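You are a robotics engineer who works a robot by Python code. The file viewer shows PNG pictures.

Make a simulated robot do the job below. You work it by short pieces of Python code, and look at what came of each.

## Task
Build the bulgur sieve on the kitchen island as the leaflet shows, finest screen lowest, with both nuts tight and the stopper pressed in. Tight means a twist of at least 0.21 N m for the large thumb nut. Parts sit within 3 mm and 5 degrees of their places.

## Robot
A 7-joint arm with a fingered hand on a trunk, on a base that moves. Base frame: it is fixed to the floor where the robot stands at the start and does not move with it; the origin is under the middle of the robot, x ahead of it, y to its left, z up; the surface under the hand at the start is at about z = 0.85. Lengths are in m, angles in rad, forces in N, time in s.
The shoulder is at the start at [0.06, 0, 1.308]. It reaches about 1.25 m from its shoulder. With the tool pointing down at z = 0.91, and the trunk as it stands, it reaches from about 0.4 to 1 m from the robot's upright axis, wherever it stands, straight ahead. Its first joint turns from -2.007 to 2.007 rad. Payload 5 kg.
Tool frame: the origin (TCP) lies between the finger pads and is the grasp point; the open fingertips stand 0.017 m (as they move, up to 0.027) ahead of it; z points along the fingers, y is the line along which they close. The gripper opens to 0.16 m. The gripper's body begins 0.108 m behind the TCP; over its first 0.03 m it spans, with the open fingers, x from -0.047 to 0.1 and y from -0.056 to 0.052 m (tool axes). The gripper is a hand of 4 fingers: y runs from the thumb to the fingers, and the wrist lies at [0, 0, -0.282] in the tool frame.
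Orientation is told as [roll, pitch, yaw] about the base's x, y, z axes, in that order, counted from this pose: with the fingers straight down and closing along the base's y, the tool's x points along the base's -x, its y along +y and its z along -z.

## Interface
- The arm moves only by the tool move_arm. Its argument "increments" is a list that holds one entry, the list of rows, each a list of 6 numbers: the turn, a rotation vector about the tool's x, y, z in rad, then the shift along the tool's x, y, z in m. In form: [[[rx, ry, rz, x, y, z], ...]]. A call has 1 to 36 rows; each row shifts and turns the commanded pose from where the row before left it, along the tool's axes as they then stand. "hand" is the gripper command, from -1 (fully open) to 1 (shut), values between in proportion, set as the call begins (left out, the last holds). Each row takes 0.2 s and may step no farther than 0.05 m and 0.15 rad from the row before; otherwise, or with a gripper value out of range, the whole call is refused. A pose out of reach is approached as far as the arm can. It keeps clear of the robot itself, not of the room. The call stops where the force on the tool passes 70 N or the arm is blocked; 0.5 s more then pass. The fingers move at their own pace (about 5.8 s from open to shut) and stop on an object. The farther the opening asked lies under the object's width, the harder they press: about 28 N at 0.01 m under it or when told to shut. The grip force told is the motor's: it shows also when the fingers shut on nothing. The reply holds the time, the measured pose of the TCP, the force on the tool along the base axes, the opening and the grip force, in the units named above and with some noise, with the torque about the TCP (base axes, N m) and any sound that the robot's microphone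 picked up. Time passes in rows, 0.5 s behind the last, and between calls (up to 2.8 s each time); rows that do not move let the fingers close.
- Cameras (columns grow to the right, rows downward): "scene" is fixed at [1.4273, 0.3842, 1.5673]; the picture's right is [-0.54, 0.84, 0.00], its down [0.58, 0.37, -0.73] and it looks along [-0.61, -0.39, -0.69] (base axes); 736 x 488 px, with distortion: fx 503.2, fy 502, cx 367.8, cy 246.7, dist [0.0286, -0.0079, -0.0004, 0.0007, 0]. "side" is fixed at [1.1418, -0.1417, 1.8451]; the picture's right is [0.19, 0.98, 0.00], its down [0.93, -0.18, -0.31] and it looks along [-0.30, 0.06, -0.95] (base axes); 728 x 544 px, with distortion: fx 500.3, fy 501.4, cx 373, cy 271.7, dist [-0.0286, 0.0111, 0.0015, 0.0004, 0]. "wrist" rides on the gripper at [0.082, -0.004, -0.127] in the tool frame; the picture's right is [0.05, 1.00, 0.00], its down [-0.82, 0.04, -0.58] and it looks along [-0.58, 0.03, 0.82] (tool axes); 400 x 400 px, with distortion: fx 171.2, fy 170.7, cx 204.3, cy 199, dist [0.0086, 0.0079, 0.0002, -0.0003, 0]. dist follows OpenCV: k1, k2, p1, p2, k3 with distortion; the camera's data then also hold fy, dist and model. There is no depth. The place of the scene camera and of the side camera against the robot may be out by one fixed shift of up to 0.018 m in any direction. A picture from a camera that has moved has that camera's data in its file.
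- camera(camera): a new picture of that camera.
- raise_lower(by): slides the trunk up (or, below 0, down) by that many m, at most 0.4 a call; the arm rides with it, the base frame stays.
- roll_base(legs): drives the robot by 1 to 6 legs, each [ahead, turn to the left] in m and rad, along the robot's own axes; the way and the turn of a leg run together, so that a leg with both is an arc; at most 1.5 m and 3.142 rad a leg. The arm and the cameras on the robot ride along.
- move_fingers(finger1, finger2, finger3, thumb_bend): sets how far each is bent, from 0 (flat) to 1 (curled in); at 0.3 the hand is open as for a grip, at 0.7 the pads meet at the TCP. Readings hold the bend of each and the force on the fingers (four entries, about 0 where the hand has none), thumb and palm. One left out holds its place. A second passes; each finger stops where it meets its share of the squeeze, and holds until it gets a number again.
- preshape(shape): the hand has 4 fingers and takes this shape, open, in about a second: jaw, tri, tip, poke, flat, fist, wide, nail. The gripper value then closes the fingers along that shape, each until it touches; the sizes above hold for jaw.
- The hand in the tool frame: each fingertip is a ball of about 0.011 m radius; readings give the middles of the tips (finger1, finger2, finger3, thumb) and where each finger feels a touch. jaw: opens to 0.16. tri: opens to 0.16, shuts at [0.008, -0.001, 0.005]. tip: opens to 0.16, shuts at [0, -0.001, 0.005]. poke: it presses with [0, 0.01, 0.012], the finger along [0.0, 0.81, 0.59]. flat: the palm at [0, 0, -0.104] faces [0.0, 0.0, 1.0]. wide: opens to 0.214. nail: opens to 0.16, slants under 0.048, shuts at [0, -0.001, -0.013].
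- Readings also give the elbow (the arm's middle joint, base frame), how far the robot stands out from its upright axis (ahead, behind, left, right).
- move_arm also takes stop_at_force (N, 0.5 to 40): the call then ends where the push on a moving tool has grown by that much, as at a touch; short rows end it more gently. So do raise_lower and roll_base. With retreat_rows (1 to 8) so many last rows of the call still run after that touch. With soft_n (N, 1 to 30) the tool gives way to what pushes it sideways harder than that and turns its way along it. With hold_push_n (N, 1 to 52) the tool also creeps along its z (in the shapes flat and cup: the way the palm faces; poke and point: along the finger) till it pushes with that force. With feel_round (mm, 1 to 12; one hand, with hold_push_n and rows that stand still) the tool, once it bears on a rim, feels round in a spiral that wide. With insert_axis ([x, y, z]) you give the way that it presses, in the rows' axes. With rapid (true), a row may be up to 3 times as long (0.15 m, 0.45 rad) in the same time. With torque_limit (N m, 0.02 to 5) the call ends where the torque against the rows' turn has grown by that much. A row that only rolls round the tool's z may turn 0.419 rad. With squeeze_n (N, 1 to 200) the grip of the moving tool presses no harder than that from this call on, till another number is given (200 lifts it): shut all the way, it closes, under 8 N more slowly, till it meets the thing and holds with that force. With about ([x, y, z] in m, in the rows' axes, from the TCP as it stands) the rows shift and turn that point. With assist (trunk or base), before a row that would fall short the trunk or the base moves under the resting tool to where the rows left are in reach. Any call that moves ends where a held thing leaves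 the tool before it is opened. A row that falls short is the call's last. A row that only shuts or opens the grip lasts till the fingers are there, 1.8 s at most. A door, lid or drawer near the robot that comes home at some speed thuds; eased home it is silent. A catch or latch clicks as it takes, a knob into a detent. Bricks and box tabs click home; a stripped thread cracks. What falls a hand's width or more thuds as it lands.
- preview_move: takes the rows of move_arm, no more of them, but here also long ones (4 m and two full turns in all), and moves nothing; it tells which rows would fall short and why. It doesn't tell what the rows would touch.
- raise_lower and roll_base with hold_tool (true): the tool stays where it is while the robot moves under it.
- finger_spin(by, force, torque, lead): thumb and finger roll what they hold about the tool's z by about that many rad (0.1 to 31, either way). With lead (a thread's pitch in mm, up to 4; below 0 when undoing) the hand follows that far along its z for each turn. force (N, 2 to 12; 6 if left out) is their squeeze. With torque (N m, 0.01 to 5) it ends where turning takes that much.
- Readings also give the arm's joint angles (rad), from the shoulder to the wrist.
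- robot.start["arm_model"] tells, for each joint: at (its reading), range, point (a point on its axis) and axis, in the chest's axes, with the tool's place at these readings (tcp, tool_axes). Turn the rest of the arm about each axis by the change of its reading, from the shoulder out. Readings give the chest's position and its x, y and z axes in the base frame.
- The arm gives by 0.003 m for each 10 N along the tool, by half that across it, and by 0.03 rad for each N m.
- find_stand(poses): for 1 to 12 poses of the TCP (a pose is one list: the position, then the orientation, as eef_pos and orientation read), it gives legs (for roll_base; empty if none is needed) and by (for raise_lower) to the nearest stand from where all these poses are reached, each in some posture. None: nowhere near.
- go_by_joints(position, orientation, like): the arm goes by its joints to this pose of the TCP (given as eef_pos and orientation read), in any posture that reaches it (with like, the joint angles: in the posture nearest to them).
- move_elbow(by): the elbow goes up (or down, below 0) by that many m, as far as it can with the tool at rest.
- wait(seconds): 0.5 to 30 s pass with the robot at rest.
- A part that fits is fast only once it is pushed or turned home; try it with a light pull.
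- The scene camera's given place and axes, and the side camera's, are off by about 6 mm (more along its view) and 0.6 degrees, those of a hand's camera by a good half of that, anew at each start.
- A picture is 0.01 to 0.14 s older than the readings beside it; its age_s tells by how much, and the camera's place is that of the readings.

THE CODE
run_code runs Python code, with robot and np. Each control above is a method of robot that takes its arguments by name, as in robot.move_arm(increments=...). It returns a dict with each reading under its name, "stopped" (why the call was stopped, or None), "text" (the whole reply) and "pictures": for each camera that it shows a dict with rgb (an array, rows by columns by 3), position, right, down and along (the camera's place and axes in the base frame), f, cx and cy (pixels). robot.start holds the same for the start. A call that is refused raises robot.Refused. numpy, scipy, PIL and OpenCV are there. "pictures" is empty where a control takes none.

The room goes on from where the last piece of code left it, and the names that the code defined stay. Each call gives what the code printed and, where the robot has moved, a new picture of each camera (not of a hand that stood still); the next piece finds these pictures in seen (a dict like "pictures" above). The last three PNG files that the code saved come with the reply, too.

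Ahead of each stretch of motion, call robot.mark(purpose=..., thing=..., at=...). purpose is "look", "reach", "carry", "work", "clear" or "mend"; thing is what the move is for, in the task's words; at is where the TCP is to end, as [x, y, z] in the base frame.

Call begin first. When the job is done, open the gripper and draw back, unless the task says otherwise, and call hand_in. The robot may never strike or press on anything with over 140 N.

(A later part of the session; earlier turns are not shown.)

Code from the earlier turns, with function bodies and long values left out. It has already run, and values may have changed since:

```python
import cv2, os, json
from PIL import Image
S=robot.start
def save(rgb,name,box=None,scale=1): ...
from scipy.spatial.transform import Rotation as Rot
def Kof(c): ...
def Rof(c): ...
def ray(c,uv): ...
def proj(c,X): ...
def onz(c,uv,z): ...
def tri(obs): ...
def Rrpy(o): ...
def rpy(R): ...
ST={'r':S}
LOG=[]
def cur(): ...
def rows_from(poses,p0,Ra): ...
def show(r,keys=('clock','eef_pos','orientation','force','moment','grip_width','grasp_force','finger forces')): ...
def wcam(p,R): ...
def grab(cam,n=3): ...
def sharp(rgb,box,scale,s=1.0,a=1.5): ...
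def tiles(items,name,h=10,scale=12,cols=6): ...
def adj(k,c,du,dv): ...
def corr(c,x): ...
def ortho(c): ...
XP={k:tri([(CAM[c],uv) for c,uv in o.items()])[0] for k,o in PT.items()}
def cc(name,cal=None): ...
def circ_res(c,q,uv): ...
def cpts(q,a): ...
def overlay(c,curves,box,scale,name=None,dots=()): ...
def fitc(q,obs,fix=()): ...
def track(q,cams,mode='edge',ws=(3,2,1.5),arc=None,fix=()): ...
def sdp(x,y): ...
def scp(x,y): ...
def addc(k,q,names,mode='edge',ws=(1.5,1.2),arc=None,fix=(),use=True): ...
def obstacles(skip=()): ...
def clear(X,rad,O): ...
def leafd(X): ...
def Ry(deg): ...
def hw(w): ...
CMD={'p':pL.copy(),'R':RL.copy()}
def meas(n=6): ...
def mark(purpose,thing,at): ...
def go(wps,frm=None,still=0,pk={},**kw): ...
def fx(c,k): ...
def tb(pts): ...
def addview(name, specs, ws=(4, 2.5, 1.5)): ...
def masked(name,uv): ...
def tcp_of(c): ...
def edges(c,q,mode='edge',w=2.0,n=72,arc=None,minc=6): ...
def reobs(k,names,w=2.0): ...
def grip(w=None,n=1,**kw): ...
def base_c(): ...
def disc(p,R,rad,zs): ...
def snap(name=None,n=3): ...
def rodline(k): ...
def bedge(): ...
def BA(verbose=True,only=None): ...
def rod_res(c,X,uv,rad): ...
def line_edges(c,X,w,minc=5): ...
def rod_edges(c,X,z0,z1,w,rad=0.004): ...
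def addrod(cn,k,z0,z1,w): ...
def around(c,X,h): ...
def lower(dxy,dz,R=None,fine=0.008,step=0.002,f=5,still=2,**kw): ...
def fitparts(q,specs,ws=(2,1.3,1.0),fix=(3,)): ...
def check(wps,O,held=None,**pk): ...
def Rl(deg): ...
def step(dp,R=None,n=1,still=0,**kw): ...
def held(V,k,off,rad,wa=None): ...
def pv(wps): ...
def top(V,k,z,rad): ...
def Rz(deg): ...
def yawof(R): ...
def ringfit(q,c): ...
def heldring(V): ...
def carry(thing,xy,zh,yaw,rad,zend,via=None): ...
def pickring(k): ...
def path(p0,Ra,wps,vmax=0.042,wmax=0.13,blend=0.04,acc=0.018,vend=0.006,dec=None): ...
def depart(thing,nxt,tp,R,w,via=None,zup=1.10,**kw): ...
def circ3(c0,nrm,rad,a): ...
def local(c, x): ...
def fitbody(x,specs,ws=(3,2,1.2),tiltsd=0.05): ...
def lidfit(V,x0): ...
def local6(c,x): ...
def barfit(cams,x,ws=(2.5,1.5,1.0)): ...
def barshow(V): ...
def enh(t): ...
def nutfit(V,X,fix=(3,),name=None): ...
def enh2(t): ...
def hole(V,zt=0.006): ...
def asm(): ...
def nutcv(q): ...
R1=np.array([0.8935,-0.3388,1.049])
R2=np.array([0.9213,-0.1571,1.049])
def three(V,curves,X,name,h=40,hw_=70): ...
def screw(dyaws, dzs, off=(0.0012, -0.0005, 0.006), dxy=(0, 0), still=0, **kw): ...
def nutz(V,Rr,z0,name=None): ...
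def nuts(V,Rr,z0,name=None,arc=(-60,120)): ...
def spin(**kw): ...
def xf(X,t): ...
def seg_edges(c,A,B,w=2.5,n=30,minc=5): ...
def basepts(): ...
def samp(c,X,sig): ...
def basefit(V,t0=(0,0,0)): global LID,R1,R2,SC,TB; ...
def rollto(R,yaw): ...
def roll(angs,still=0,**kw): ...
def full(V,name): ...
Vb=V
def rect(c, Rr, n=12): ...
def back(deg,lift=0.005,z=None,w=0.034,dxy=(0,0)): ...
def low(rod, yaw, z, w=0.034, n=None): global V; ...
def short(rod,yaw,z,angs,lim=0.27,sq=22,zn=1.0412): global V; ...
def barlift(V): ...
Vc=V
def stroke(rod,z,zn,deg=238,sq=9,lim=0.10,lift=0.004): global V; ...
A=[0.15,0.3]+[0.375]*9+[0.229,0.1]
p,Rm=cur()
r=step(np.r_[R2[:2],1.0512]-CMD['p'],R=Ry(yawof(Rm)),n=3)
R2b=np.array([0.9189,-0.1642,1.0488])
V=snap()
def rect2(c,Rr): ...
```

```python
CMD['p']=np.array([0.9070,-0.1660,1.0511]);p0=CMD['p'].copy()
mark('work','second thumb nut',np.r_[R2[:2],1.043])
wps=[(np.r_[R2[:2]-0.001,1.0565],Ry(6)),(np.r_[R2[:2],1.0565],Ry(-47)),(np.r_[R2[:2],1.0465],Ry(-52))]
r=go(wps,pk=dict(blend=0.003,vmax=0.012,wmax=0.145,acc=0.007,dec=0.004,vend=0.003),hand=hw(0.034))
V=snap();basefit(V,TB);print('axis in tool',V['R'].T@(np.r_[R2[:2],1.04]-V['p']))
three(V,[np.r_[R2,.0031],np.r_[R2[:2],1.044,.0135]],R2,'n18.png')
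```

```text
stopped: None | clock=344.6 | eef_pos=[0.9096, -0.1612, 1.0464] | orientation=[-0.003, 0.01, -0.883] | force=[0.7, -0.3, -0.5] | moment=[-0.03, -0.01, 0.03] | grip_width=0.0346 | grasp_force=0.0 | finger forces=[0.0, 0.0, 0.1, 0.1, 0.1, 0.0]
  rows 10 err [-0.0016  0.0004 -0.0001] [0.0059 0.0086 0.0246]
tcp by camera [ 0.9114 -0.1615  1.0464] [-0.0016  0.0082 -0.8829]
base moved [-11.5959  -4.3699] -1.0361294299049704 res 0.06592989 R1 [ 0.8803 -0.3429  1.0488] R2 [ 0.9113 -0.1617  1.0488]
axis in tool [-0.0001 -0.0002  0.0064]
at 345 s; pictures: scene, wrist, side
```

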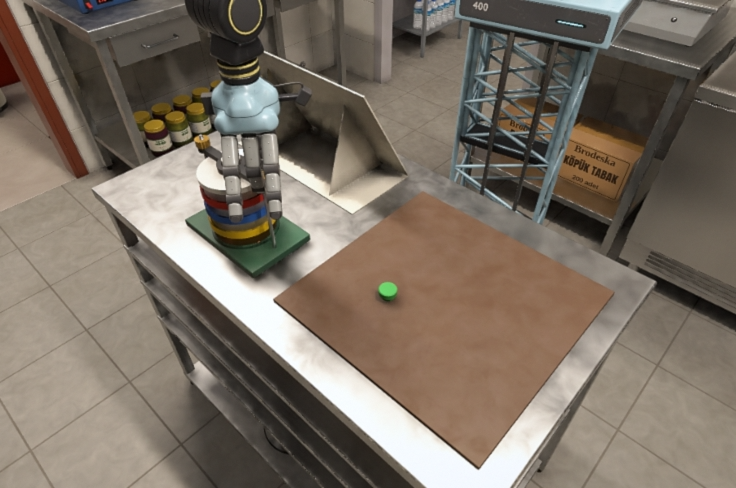

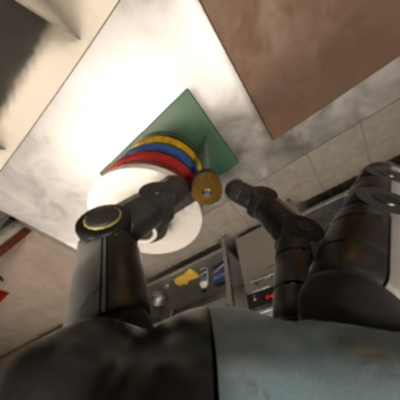

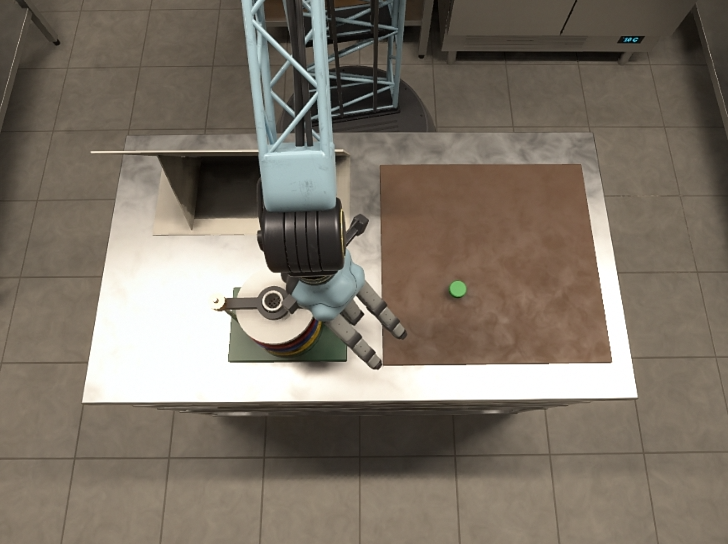

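View /workdir/runs/start0/n18.png

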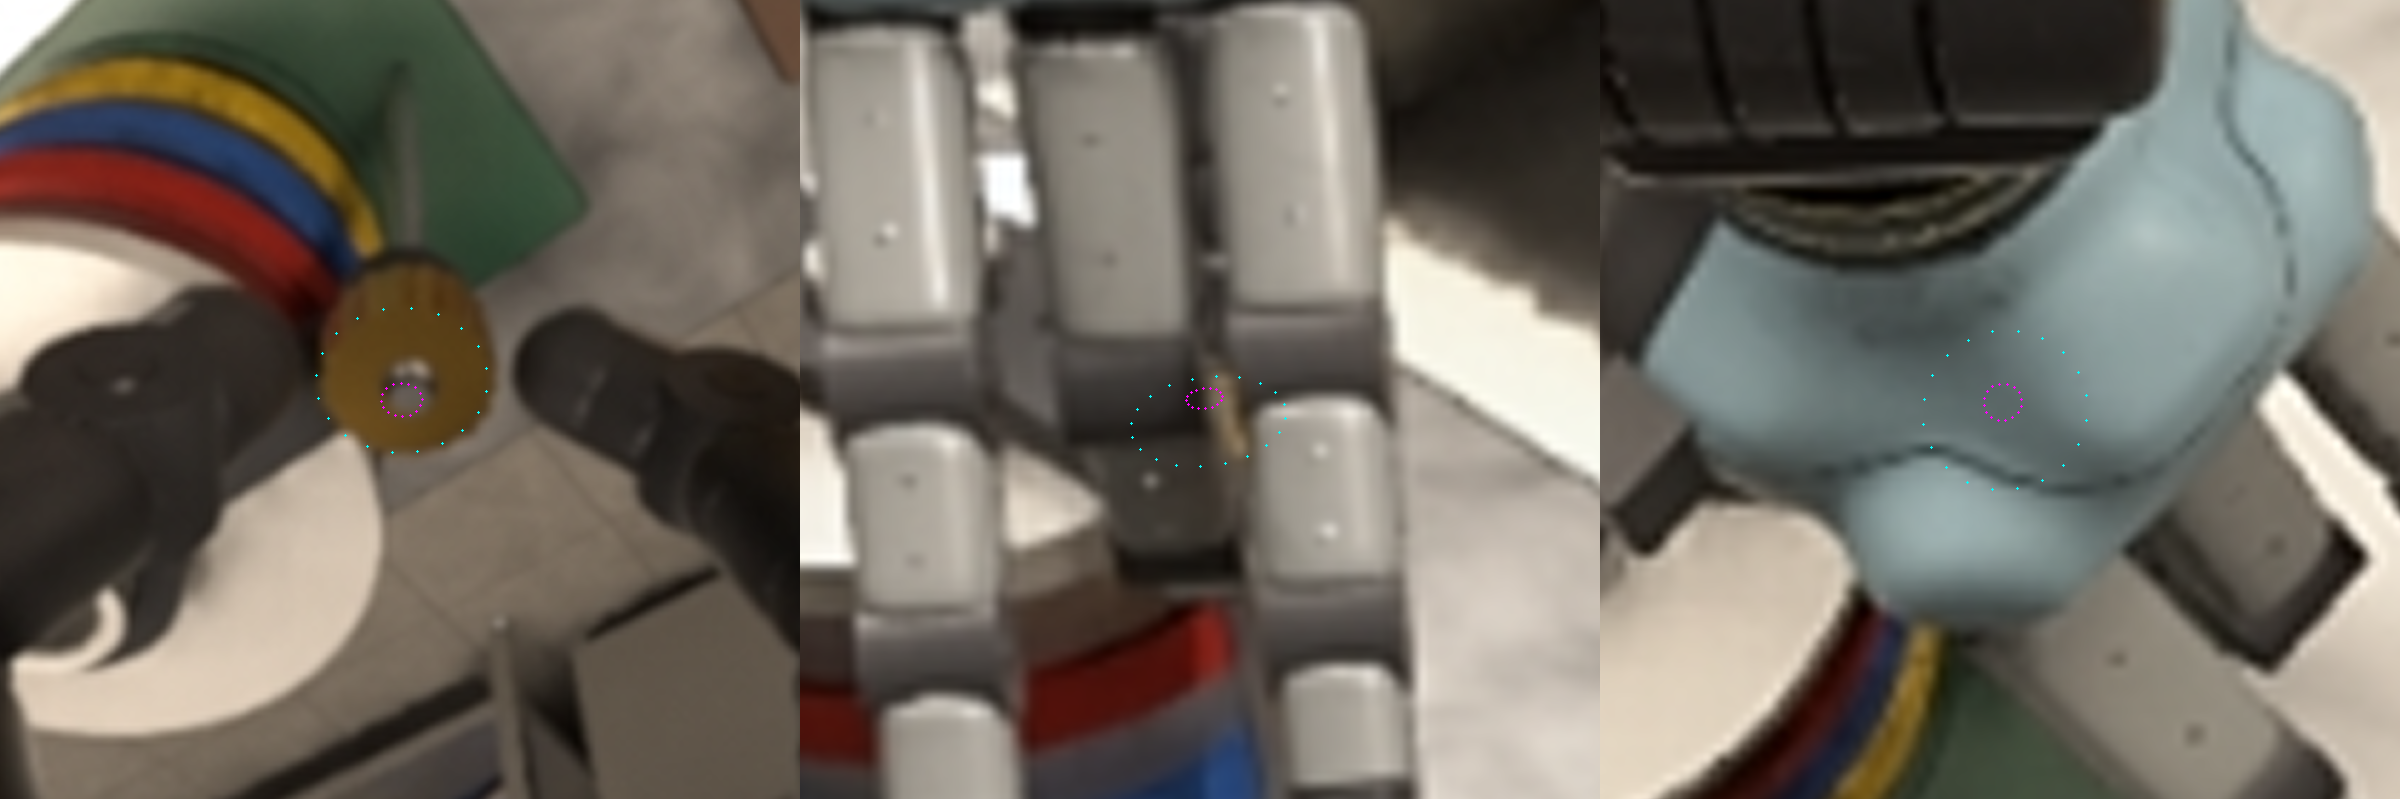

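```python
CMD['R']=Ry(-50.6)
AS=[0.17,0.28,0.3,0.3,0.3,0.24,0.12];print(np.degrees(sum(AS)))
def after(rod,zn,pic=True):
    global V
    V=snap();basefit(V,TB);Rr=XP[rod];ax=V['R'].T@(np.r_[Rr[:2],1.04]-V['p']);print('axis in tool',ax)
    try: zn=nuts(V,Rr,zn,arc=(-55,55))[2]
    except Exception as e: print(e)
    if pic: Image.fromarray(np.hstack([rect2(Vb['s'],R2b),rect2(V['s'],R1),rect2(V['s'],R2)])).save('r1.png')
    return zn,ax
r=grip(squeeze_n=14);r=roll(AS,torque_limit=0.14);zn,ax=after('rod2',1.0437)
def cycle(rod,z,zn,yaw=-50.6,angs=AS,sq=14,lim=0.14):
    ax=low(rod,yaw,z,w=0.032)
    if np.hypot(ax[0],ax[1]+.0005)>0.0028: return None,zn
    grip(squeeze_n=sq);r=roll(angs,torque_limit=lim);zn,ax=after(rod,zn-0.0003);return r,zn
if not r['stopped']: r,zn=cycle('rod2',CMD['p'][2],zn)
```

```text
97.97578296737078
stopped: None | clock=346.1 | eef_pos=[0.9096, -0.1613, 1.0461] | orientation=[-0.003, 0.01, -0.879] | force=[1.5, -0.3, -0.5] | moment=[0.01, 0.0, -0.07] | grip_width=0.0245 | grasp_force=13.6 | finger forces=[0.1, 12.3, 0.0, 0.0, 12.0, 0.0]
  tips [[0.0302, 0.1076, -0.0032], [-0.0002, 0.0221, 0.0061], [-0.0297, 0.1052, 0.0009], [-0.0007, -0.023, 0.0036]] [0.16, 0.65, 0.17, 0.64]
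   ['mean force: [0.12, -0.01, -0.1]', 'touch: [-, [0.0013, 0.0138, 0.0059], -, [-0.0001, -0.0139, 0.004]]']
stopped: None | clock=348.4 | eef_pos=[0.9101, -0.1613, 1.0459] | orientation=[-0.007, -0.002, -2.592] | force=[1.5, 1.1, -0.1] | moment=[0.01, -0.09, 0.13] | grip_width=0.0239 | grasp_force=13.7 | finger forces=[0.1, 14.6, 0.0, 0.0, 11.3, 0.0]
   ['touch: [-, [-0.0008, 0.0166, 0.0093], -, [-0.002, -0.0147, 0.0032]]', "joints allow a turn about the tool's z of: [2.793, -4.363]"] [[0.0296, 0.097, 0.0043], [-0.0005, 0.0214, 0.0066], [-0.0297, 0.101, 0.0034], [-0.0001, -0.024, 0.0042]] [0.028, 0.885, -0.29, 1.424, 0.293, 0.88, 0.614]
  err [-0.0011  0.0003 -0.0006] yaw -148.51066049790936
tcp by camera [ 0.9119 -0.1611  1.0451] [-0.0026 -0.0017 -2.5899]
base moved [-11.5685  -4.2218] -1.0131426835879123 res 0.049491644 R1 [ 0.8804 -0.3428  1.0488] R2 [ 0.9113 -0.1616  1.0488]
axis in tool [-0.0008  0.0001  0.0051]
scene nut top [ 0.9113 -0.1616  1.0435  0.013 ] 0.1
stopped: None | clock=351.9 | eef_pos=[0.9096, -0.1617, 1.0457] | orientation=[-0.007, 0.009, -0.883] | force=[0.4, 0.3, -0.1] | moment=[0.0, -0.01, 0.04] | grip_width=0.0323 | grasp_force=0.1 | finger forces=[0.0, 0.0, 0.1, 0.0, 0.1, 0.0]
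   ["joints allow a turn about the tool's z of: [4.538, -2.618]"]
tcp by camera [ 0.9119 -0.1625  1.0452] [-0.0059  0.0069 -0.882 ]
base moved [-11.5996  -4.3859] -1.0325959368424595 res 0.06599903 R1 [ 0.8803 -0.3429  1.0488] R2 [ 0.9113 -0.1617  1.0488]
axis in tool [0.0008 0.0001 0.0082]
stopped: None | clock=354.3 | eef_pos=[0.9095, -0.1615, 1.0462] | orientation=[-0.005, 0.007, -0.882] | force=[1.7, 1.6, -1.6] | moment=[0.03, -0.03, -0.01] | grip_width=0.0232 | grasp_force=14.1 | finger forces=[0.0, 12.4, 0.0, 0.0, 10.3, 0.0]
  tips [[0.0305, 0.1005, 0.0017], [0.0005, 0.0213, 0.0063], [-0.0293, 0.0964, 0.0037], [0.0002, -0.0219, 0.0035]] [0.22, 0.64, 0.26, 0.64]
   ['mean force: [0.67, 0.7, -0.17]', 'touch: [-, [0.0006, 0.0137, 0.0052], -, [-0.0001, -0.0124, 0.003]]']
stopped: stopped in row 7: the torque grew by the amount asked; the commanded pose is now the measured one | clock=356.5 | eef_pos=[0.9098, -0.1617, 1.0467] | orientation=[-0.001, 0.001, -2.586] | force=[-1.6, 0.8, 0.7] | moment=[-0.03, -0.11, 0.18] | grip_width=0.0222 | grasp_force=13.9 | finger forces=[0.0, 15.1, 0.0, 0.0, 13.0, 0.0]
   ['touch: [-, [-0.0029, 0.0152, 0.0125], -, [0.0009, -0.0133, 0.0042]]', "joints allow a turn about the tool's z of: [2.793, -4.363]", 'stopped in row 7: the torque grew by the amount asked; the commanded pose is now the measured one'] [[0.0301, 0.0953, 0.0037], [0.0, 0.0205, 0.0062], [-0.0298, 0.0951, 0.0049], [0.0, -0.0233, 0.004]] [0.033, 0.881, -0.279, 1.426, 0.283, 0.874, 0.616]
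  err [-0.0014 -0.0001  0.0002] yaw -148.16688582083086
tcp by camera [ 0.9119 -0.1602  1.0457] [-0.0001 -0.0001 -2.5885]
base moved [-11.5608  -4.2154] -1.0106548635632568 res 0.049699306 R1 [ 0.8804 -0.3427  1.0488] R2 [ 0.9113 -0.1616  1.0488]
axis in tool [-0.0013  0.0009  0.0057]
scene nut top [ 0.9113 -0.1616  1.0432  0.013 ] 0.0
at 357 s; pictures: scene, wrist, side, r1.png
```

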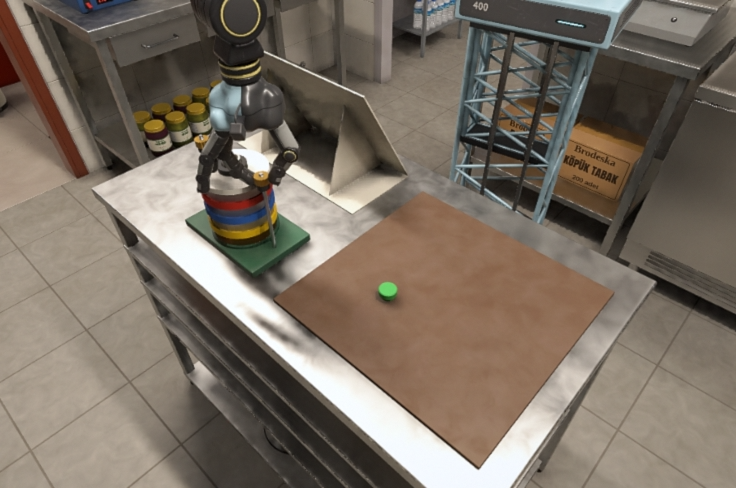

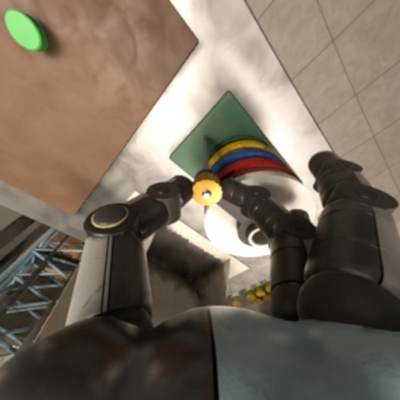

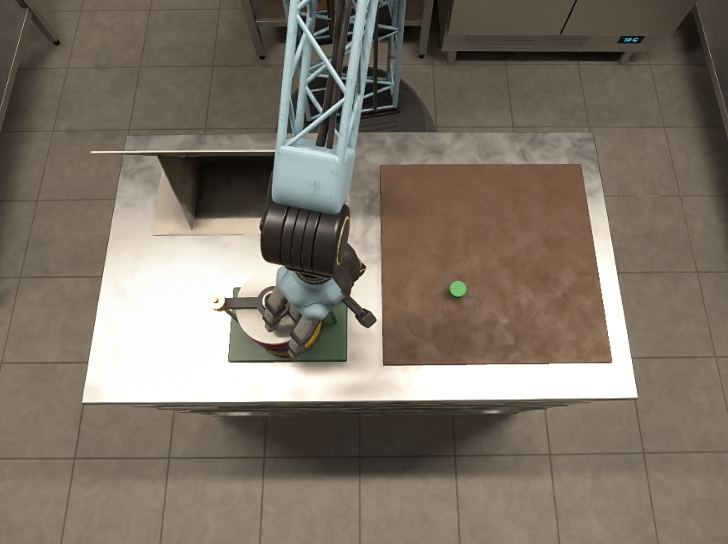

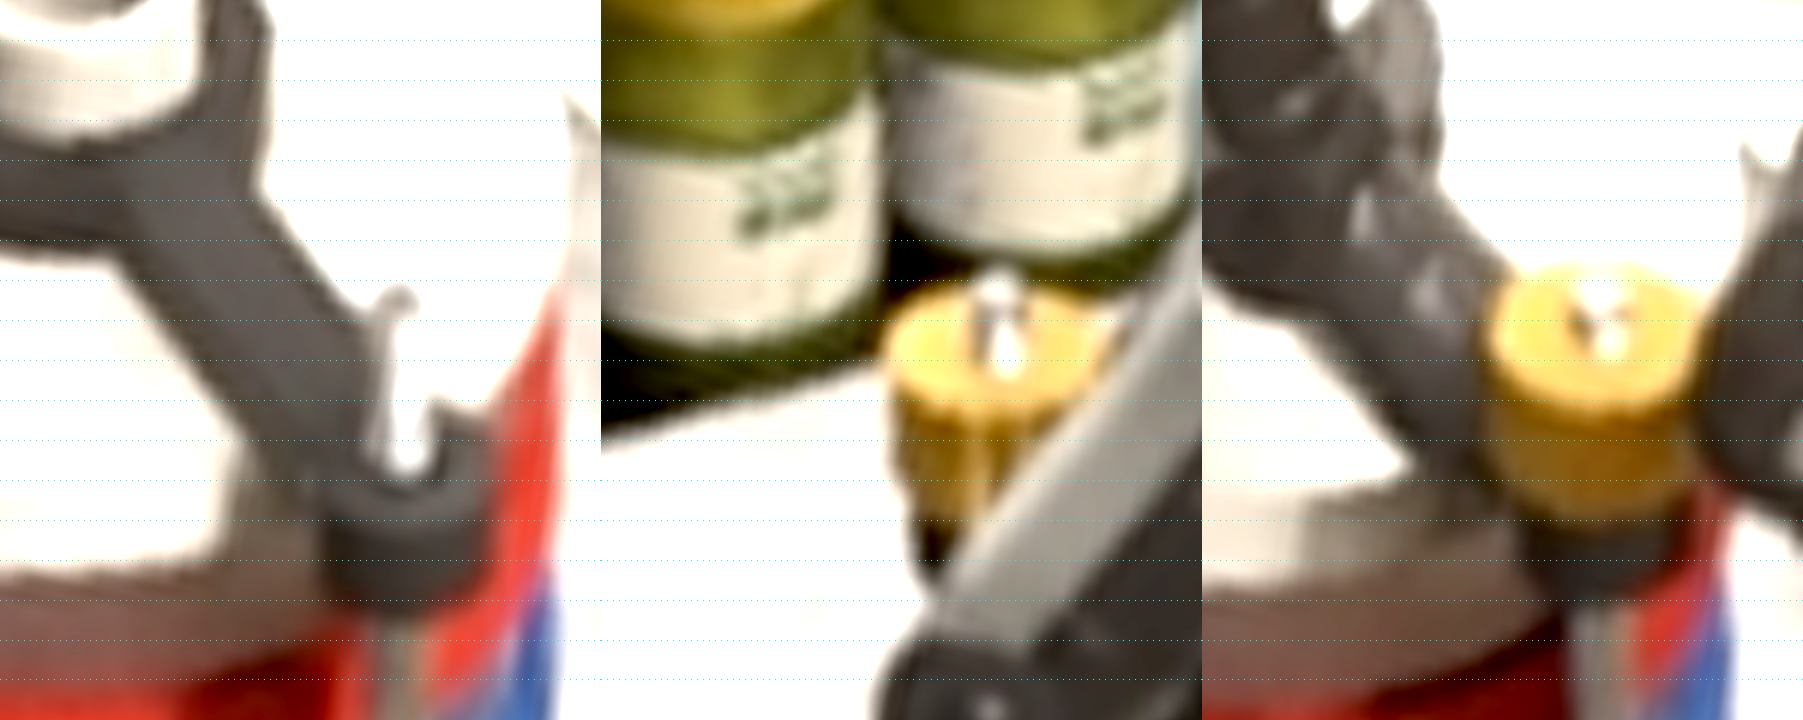

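```python
AS=[0.17,0.28,0.3,0.3,0.26,0.17,0.09];print(np.degrees(sum(AS)))
def low(rod,yaw,z,w=0.032,dxy=(0,0)):
    global V
    p0,Ra=CMD['p'].copy(),CMD['R'].copy();tot=np.radians((yaw-yawof(Ra))%360);rz=lambda a:Ra@Rot.from_rotvec([0,0,-a]).as_matrix()
    p1=np.r_[p0[:2]+dxy,z];e=0.14 if np.abs(p1-p0).max()>1e-4 else 0
    n=int(np.ceil((tot-e)/0.3));ang=np.ones(n);ang[-1]=0.6;ang*=(tot-e)/ang.sum()
    rows=[[0.]*6]+(rows_from([(p1,rz(e))],p0,Ra) if e else [])+[[0,0,-float(a),0,0,0] for a in ang]
    r=robot.move_arm(increments=[rows],hand=hw(w));ST['r']=r;LOG.append(r);show(r)
    print('  ',[l for l in r['text'].split('\n') if l.split(':')[0] not in S])
    CMD['p']=p1;CMD['R']=rz(tot);assert not r['stopped']
    V=snap();basefit(V,TB);ax=V['R'].T@(np.r_[XP[rod][:2],1.04]-V['p']);print('axis in tool',ax);return ax
def cycle(rod,z,zn,yaw=-51,angs=None,sq=14,lim=0.14,dxy=(0,0)):
    ax=low(rod,yaw,z,dxy=dxy)
    if np.hypot(ax[0],ax[1]+.0005)>0.0028: return None,zn
    grip(squeeze_n=sq);r=roll(angs or AS,torque_limit=lim);zn,ax=after(rod,zn-0.0003);return r,zn
for i in range(3):
    r,zn=cycle('rod2',CMD['p'][2],zn)
    if r is None or r['stopped'] or r['moment'][2]>0.11: break
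```

```text
89.95437383553924
stopped: None | clock=359.3 | eef_pos=[0.9093, -0.1611, 1.0459] | orientation=[-0.003, 0.002, -0.891] | force=[-0.4, 0.5, -0.2] | moment=[-0.04, 0.04, 0.0] | grip_width=0.0309 | grasp_force=0.0 | finger forces=[0.0, 0.0, 0.0, 0.0, 0.0, 0.0]
   ["joints allow a turn about the tool's z of: [4.538, -2.793]"]
tcp by camera [ 0.9107 -0.1602  1.0465] [-0.0032  0.0026 -0.8946]
base moved [-11.5933  -4.3833] -1.0303938721981776 res 0.06466031 R1 [ 0.8803 -0.3429  1.0488] R2 [ 0.9113 -0.1617  1.0488]
axis in tool [-0.0016 -0.0004  0.0065]
stopped: None | clock=360.6 | eef_pos=[0.9093, -0.1612, 1.0454] | orientation=[-0.004, 0.003, -0.897] | force=[-0.5, 1.3, -0.5] | moment=[0.05, 0.01, 0.04] | grip_width=0.0237 | grasp_force=14.1 | finger forces=[0.1, 12.3, 0.0, 0.0, 12.2, 0.0]
  tips [[0.0298, 0.1092, -0.003], [-0.0002, 0.0212, 0.0061], [-0.0302, 0.1092, -0.0036], [0.0005, -0.0242, 0.0048]] [0.16, 0.65, 0.15, 0.64]
   ['mean force: [0.1, 0.46, 0.07]', 'touch: [-, [-0.0019, 0.0131, 0.0057], -, [0.0016, -0.0141, 0.0044]]']
stopped: None | clock=362.7 | eef_pos=[0.9108, -0.1606, 1.0449] | orientation=[-0.005, 0.003, -2.474] | force=[2.5, 1.2, 0.0] | moment=[-0.02, -0.01, 0.02] | grip_width=0.0237 | grasp_force=14.3 | finger forces=[0.1, 12.6, 0.1, 0.0, 12.0, 0.0]
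   ['touch: [-, [-0.0012, 0.0121, 0.0056], -, [0.0017, -0.0141, 0.004]]', "joints allow a turn about the tool's z of: [2.967, -4.363]"] [[0.0298, 0.0955, 0.0033], [-0.0002, 0.0212, 0.0061], [-0.0303, 0.0952, 0.0045], [0.0005, -0.0242, 0.0048]] [0.058, 0.878, -0.243, 1.428, 0.253, 0.869, 0.52]
  err [-0.0004  0.001  -0.0016] yaw -141.74975851536567
tcp by camera [ 0.9124 -0.1607  1.0443] [-0.001   0.0048 -2.469 ]
base moved [-11.5353  -4.25  ] -0.984084801401999 res 0.04760337 R1 [ 0.8805 -0.3428  1.0488] R2 [ 0.9113 -0.1616  1.0488]
axis in tool [-0.0014  0.      0.0043]
scene nut top [ 0.9113 -0.1616  1.0431  0.013 ] 0.1
stopped: None | clock=368.9 | eef_pos=[0.9114, -0.1617, 1.0459] | orientation=[-0.001, 0.002, -0.893] | force=[0.7, -0.4, -1.0] | moment=[0.01, 0.0, -0.03] | grip_width=0.0315 | grasp_force=0.1 | finger forces=[0.0, 0.0, 0.0, 0.2, 0.0, 0.0]
   ["joints allow a turn about the tool's z of: [4.538, -2.793]"]
tcp by camera [ 0.9125 -0.1614  1.0457] [ 0.0003  0.0006 -0.8952]
base moved [-11.5744  -4.3739] -1.0407425672888446 res 0.064294815 R1 [ 0.8803 -0.3429  1.0488] R2 [ 0.9114 -0.1617  1.0488]
axis in tool [ 0.0004 -0.0011  0.0057]
stopped: None | clock=370.3 | eef_pos=[0.9113, -0.1618, 1.0454] | orientation=[-0.001, 0.002, -0.893] | force=[0.4, 0.7, -0.7] | moment=[-0.02, -0.03, -0.03] | grip_width=0.0236 | grasp_force=13.9 | finger forces=[0.1, 12.0, 0.0, 0.0, 12.1, 0.0]
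  tips [[0.0303, 0.1111, -0.004], [-0.0001, 0.0203, 0.0056], [-0.0294, 0.1108, -0.0038], [0.0001, -0.0251, 0.0041]] [0.14, 0.65, 0.14, 0.63]
   ['mean force: [0.12, -0.17, 0.12]', 'touch: [-, [0.0011, 0.0127, 0.0065], -, [-0.0007, -0.0157, 0.0041]]']
stopped: None | clock=372.3 | eef_pos=[0.9096, -0.1614, 1.0451] | orientation=[-0.002, 0.003, -2.47] | force=[2.6, -3.4, 0.2] | moment=[-0.02, -0.04, 0.01] | grip_width=0.0231 | grasp_force=14.0 | finger forces=[0.0, 14.6, 0.0, 0.0, 10.5, 0.0]
   ['touch: [-, [0.0016, 0.0134, 0.0056], -, [-0.0011, -0.0134, 0.0032]]', "joints allow a turn about the tool's z of: [2.967, -4.363]"] [[0.0299, 0.095, 0.0052], [0.0002, 0.021, 0.0059], [-0.0304, 0.095, 0.005], [0.0005, -0.0244, 0.0041]] [0.059, 0.874, -0.239, 1.431, 0.246, 0.864, 0.524]
  err [-0.0016  0.0002 -0.0014] yaw -141.52057539731334
tcp by camera [ 0.9117 -0.1622  1.0454] [ 0.0002  0.0004 -2.4697]
base moved [-11.53    -4.2331] -0.9754613988557264 res 0.048782825 R1 [ 0.8805 -0.3428  1.0488] R2 [ 0.9113 -0.1616  1.0488]
axis in tool [ 0.0001 -0.0007  0.0054]
scene nut top [ 0.9113 -0.1616  1.0427  0.013 ] 0.1
stopped: None | clock=375.9 | eef_pos=[0.9098, -0.1606, 1.0447] | orientation=[-0.004, 0.003, -0.893] | force=[0.8, 0.6, 0.1] | moment=[-0.02, 0.04, 0.03] | grip_width=0.0323 | grasp_force=0.0 | finger forces=[0.0, 0.1, 0.0, 0.1, 0.1, 0.1]
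   ["joints allow a turn about the tool's z of: [4.538, -2.793]"]
tcp by camera [ 0.9116 -0.1614  1.0459] [-0.0039  0.0029 -0.8936]
base moved [-11.5575  -4.3479] -1.048737860735804 res 0.06486225 R1 [ 0.8803 -0.3429  1.0488] R2 [ 0.9114 -0.1617  1.0488]
axis in tool [-0.0001 -0.0003  0.0059]
stopped: None | clock=377.2 | eef_pos=[0.9111, -0.1619, 1.0455] | orientation=[0.001, 0.003, -0.895] | force=[-0.3, 0.9, -0.6] | moment=[0.03, 0.0, 0.03] | grip_width=0.0253 | grasp_force=14.0 | finger forces=[0.0, 11.2, 0.0, 0.0, 11.1, 0.1]
  tips [[0.0294, 0.1096, -0.0026], [0.0001, 0.0215, 0.0061], [-0.0298, 0.1093, -0.0034], [0.0001, -0.0242, 0.0035]] [0.14, 0.65, 0.16, 0.63]
   ['mean force: [0.04, 0.08, 0.22]', 'touch: [-, [-0.0011, 0.0139, 0.0056], -, [0.0021, -0.0141, 0.0034]]']
stopped: None | clock=379.0 | eef_pos=[0.9113, -0.1624, 1.0452] | orientation=[-0.005, 0.003, -2.472] | force=[1.7, -1.6, -0.5] | moment=[-0.06, -0.04, 0.02] | grip_width=0.0245 | grasp_force=13.2 | finger forces=[0.1, 12.7, 0.1, 0.1, 10.7, 0.0]
   ['touch: [-, [-0.0013, 0.0131, 0.0067], -, [0.0021, -0.0141, 0.0028]]', "joints allow a turn about the tool's z of: [2.967, -4.363]"] [[0.0311, 0.0969, 0.0037], [0.0001, 0.0215, 0.0061], [-0.0302, 0.0937, 0.0045], [0.0001, -0.0242, 0.0035]] [0.049, 0.88, -0.257, 1.426, 0.265, 0.871, 0.513]
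  err [ 0.0001 -0.0008 -0.0013] yaw -141.63516695633948
tcp by camera [ 0.9116 -0.1612  1.0448] [-0.0022  0.0027 -2.4679]
base moved [-11.5308  -4.2362] -0.9665201108649019 res 0.048339367 R1 [ 0.8805 -0.3428  1.0488] R2 [ 0.9113 -0.1616  1.0488]
axis in tool [-0.0005  0.0001  0.0048]
scene nut top [ 0.9113 -0.1616  1.0424  0.013 ] 0.1
at 379 s; pictures: scene, wrist, side, r1.png
```

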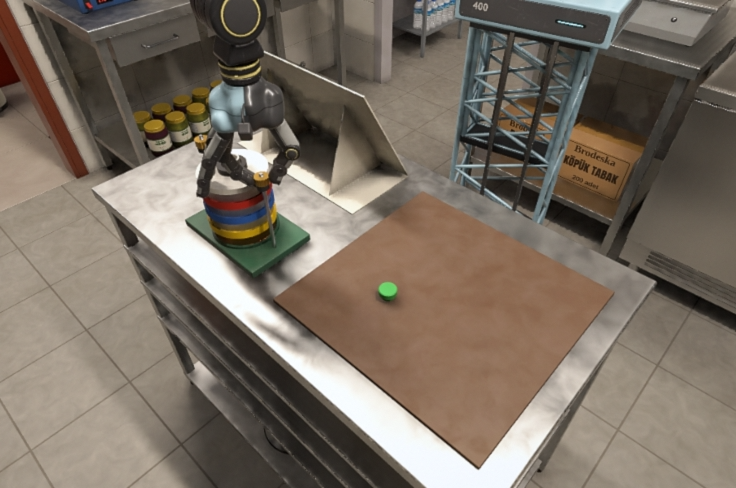

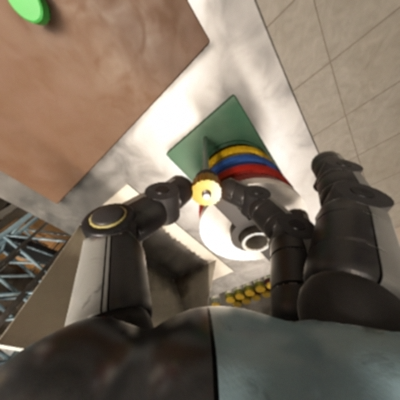

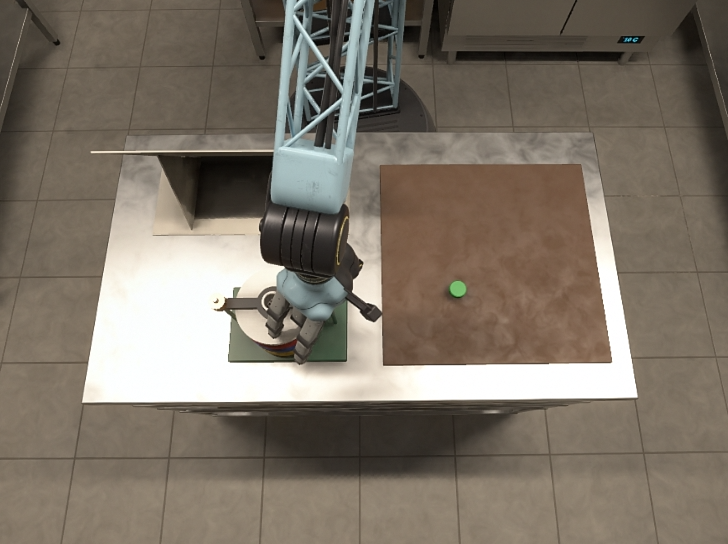

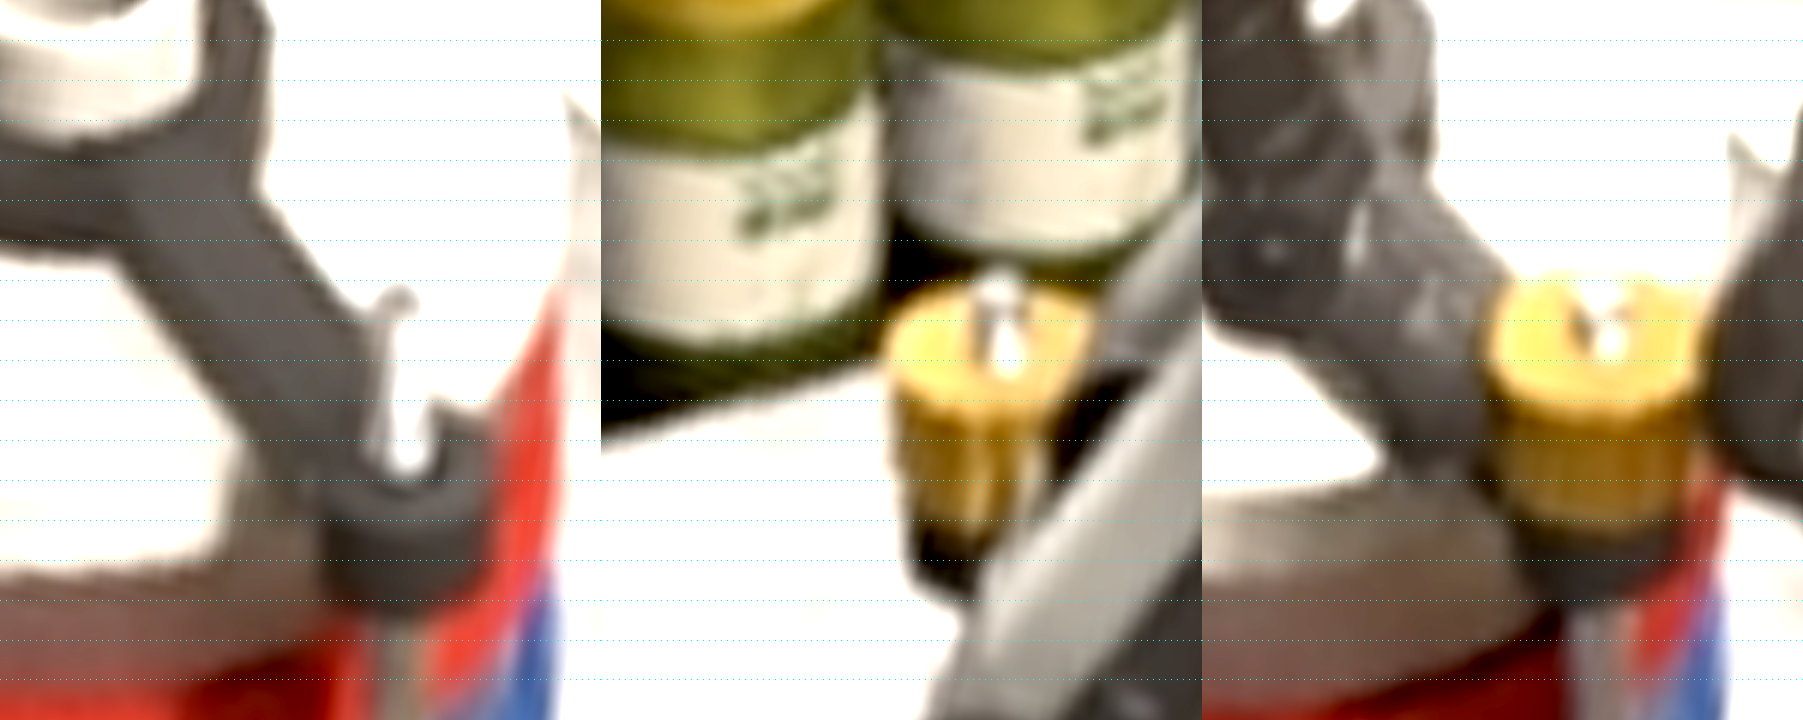

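```python
def wind(yaw,z,w=0.032,dxy=(0,0)):
    p0,Ra=CMD['p'].copy(),CMD['R'].copy();tot=np.radians((yaw-yawof(Ra))%360);rz=lambda a:Ra@Rot.from_rotvec([0,0,-a]).as_matrix()
    assert tot<2.0
    p1=np.r_[p0[:2]+dxy,z];e=0.14 if np.abs(p1-p0).max()>1e-4 else 0
    n=int(np.ceil((tot-e)/0.3));ang=np.ones(n);ang[-1]=0.6;ang*=(tot-e)/ang.sum()
    rows=[[0.]*6]+(rows_from([(p1,rz(e))],p0,Ra) if e else [])+[[0,0,-float(a),0,0,0] for a in ang]
    r=robot.move_arm(increments=[rows],hand=hw(w));ST['r']=r;LOG.append(r);show(r)
    CMD['p']=p1;CMD['R']=rz(tot);return r
def quick(rod,z,yaw=-51,angs=None,sq=14,lim=0.14):
    r=wind(yaw,z)
    off=np.array(r['eef_pos'][:2])+[.0012,.0003]-XP[rod][:2]
    if r['stopped'] or np.hypot(*off)>0.0035 or np.hypot(*r['force'][:2])>3: print('ABORT',off);return None
    r=robot.move_arm(increments=[[[0.]*6]],hand=1.0,squeeze_n=sq);ST['r']=r;LOG.append(r)
    if r['grip_width']<0.019: print('ABORT width');return None
    return roll(angs or AS,torque_limit=lim)
for z in (1.0445,1.0445,1.0445,1.043,1.043):
    r=quick('rod2',z)
    if r is None or r['stopped'] or r['moment'][2]>0.11: break
zn,ax=after('rod2',1.041)
```

```text
stopped: None | clock=382.2 | eef_pos=[0.91, -0.1616, 1.0444] | orientation=[0.001, 0.008, -0.896] | force=[-0.1, -0.1, -0.9] | moment=[0.0, -0.03, 0.03] | grip_width=0.0311 | grasp_force=0.1 | finger forces=[0.0, 0.1, 0.1, 0.0, 0.0, 0.0]
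stopped: None | clock=385.5 | eef_pos=[0.91, -0.1604, 1.043] | orientation=[-0.003, 0.003, -2.467] | force=[0.7, -2.9, 0.4] | moment=[-0.02, -0.05, 0.02] | grip_width=0.0224 | grasp_force=13.7 | finger forces=[0.0, 12.9, 0.0, 0.0, 10.8, 0.1]
   ['touch: [-, [0.0016, 0.0137, 0.0064], -, [-0.001, -0.0127, 0.004]]', "joints allow a turn about the tool's z of: [2.967, -4.363]"] [[0.0296, 0.0972, 0.0041], [-0.0004, 0.0213, 0.0054], [-0.0304, 0.1043, -0.0002], [-0.0004, -0.0232, 0.0047]] [0.054, 0.88, -0.246, 1.428, 0.257, 0.866, 0.515]
  err [-0.0012  0.0012 -0.0015] yaw -141.34868805877406
stopped: None | clock=388.3 | eef_pos=[0.9087, -0.1623, 1.0434] | orientation=[0.001, 0.001, -0.897] | force=[-0.6, 0.7, 0.0] | moment=[0.03, -0.01, -0.01] | grip_width=0.032 | grasp_force=0.1 | finger forces=[0.0, 0.1, 0.1, 0.0, 0.0, 0.0]
stopped: None | clock=391.6 | eef_pos=[0.9101, -0.1622, 1.0436] | orientation=[-0.004, 0.002, -2.468] | force=[-1.3, 1.3, 0.1] | moment=[0.01, 0.0, -0.01] | grip_width=0.023 | grasp_force=6.6 | finger forces=[0.0, 6.7, 0.2, 0.1, 7.5, 0.0]
   ['touch: [-, [-0.0022, 0.0138, 0.0062], -, [0.0013, -0.0139, 0.0042]]', "joints allow a turn about the tool's z of: [2.967, -4.363]"] [[0.0308, 0.0979, 0.0022], [0.0001, 0.0222, 0.0061], [-0.0294, 0.0947, 0.0049], [-0.0006, -0.024, 0.0047]] [0.056, 0.88, -0.243, 1.426, 0.25, 0.867, 0.52]
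  err [-0.0011 -0.0006 -0.0009] yaw -141.40598383828714
stopped: None | clock=394.3 | eef_pos=[0.9104, -0.1624, 1.0437] | orientation=[-0.002, 0.003, -0.893] | force=[0.4, -0.1, 0.5] | moment=[-0.05, 0.02, 0.02] | grip_width=0.0305 | grasp_force=0.1 | finger forces=[0.1, 0.0, 0.0, 0.0, 0.0, 0.0]
stopped: None | clock=397.6 | eef_pos=[0.9094, -0.1627, 1.0434] | orientation=[-0.005, 0.0, -2.468] | force=[0.5, -2.4, 0.2] | moment=[-0.03, -0.04, 0.02] | grip_width=0.0228 | grasp_force=13.0 | finger forces=[0.0, 11.2, 0.1, 0.0, 8.8, 0.0]
   ['touch: [-, [-0.0002, 0.0134, 0.0057], -, [-0.0012, -0.014, 0.0042]]', "joints allow a turn about the tool's z of: [2.967, -4.363]"] [[0.0302, 0.0942, 0.0033], [0.0003, 0.021, 0.0052], [-0.0305, 0.0933, 0.0048], [0.0005, -0.0245, 0.0034]] [0.061, 0.88, -0.236, 1.428, 0.244, 0.867, 0.522]
  err [-0.0018 -0.0011 -0.0011] yaw -141.40598383828717
stopped: None | clock=400.5 | eef_pos=[0.9097, -0.1595, 1.0427] | orientation=[0.001, 0.005, -0.894] | force=[-1.3, 0.5, 0.7] | moment=[0.0, 0.01, 0.02] | grip_width=0.034 | grasp_force=0.0 | finger forces=[0.1, 0.0, 0.0, 0.0, 0.0, 0.1]
stopped: None | clock=403.8 | eef_pos=[0.9112, -0.1615, 1.0436] | orientation=[-0.003, 0.001, -2.467] | force=[0.4, -1.2, 0.0] | moment=[0.01, -0.03, 0.02] | grip_width=0.0248 | grasp_force=14.1 | finger forces=[0.0, 12.1, 0.0, 0.1, 11.7, 0.1]
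   ['touch: [-, [-0.0021, 0.0136, 0.0064], -, [-0.0009, -0.0134, 0.0041]]', "joints allow a turn about the tool's z of: [2.967, -4.363]"] [[0.0299, 0.094, 0.0046], [-0.0005, 0.0223, 0.0057], [-0.03, 0.1081, -0.0019], [-0.0001, -0.0246, 0.0038]] [0.052, 0.883, -0.25, 1.426, 0.258, 0.867, 0.511]
  err [-0.      0.0001  0.0006] yaw -141.34868805877406
stopped: None | clock=406.4 | eef_pos=[0.91, -0.1615, 1.0434] | orientation=[0.0, 0.004, -0.892] | force=[0.4, 0.2, 0.1] | moment=[-0.01, 0.01, -0.02] | grip_width=0.0322 | grasp_force=0.1 | finger forces=[0.0, 0.0, 0.0, 0.0, 0.0, 0.1]
stopped: None | clock=409.6 | eef_pos=[0.9099, -0.1624, 1.042] | orientation=[-0.005, 0.003, -2.472] | force=[-3.7, -0.8, -0.4] | moment=[-0.05, -0.01, 0.04] | grip_width=0.0233 | grasp_force=14.3 | finger forces=[0.1, 11.9, 0.0, 0.1, 13.1, 0.0]
   ['touch: [-, [-0.0002, 0.0138, 0.0055], -, [-0.0016, -0.014, 0.004]]', "joints allow a turn about the tool's z of: [2.967, -4.363]"] [[0.0302, 0.0942, 0.0046], [0.0, 0.0208, 0.0062], [-0.0302, 0.0946, 0.0052], [0.0002, -0.0229, 0.004]] [0.056, 0.883, -0.244, 1.424, 0.253, 0.867, 0.522]
  err [-0.0013 -0.0008 -0.001 ] yaw -141.63516695633948
tcp by camera [ 0.9123 -0.1615  1.0419] [-0.0033  0.0006 -2.4713]
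base moved [-11.5281  -4.2329] -0.9812696753811845 res 0.049758673 R1 [ 0.8805 -0.3428  1.0488] R2 [ 0.9113 -0.1616  1.0488]
axis in tool [-0.0009 -0.0006  0.002 ]
scene nut top [ 0.9113 -0.1616  1.041   0.013 ] 0.1
at 410 s; pictures: scene, wrist, side, r1.png
```

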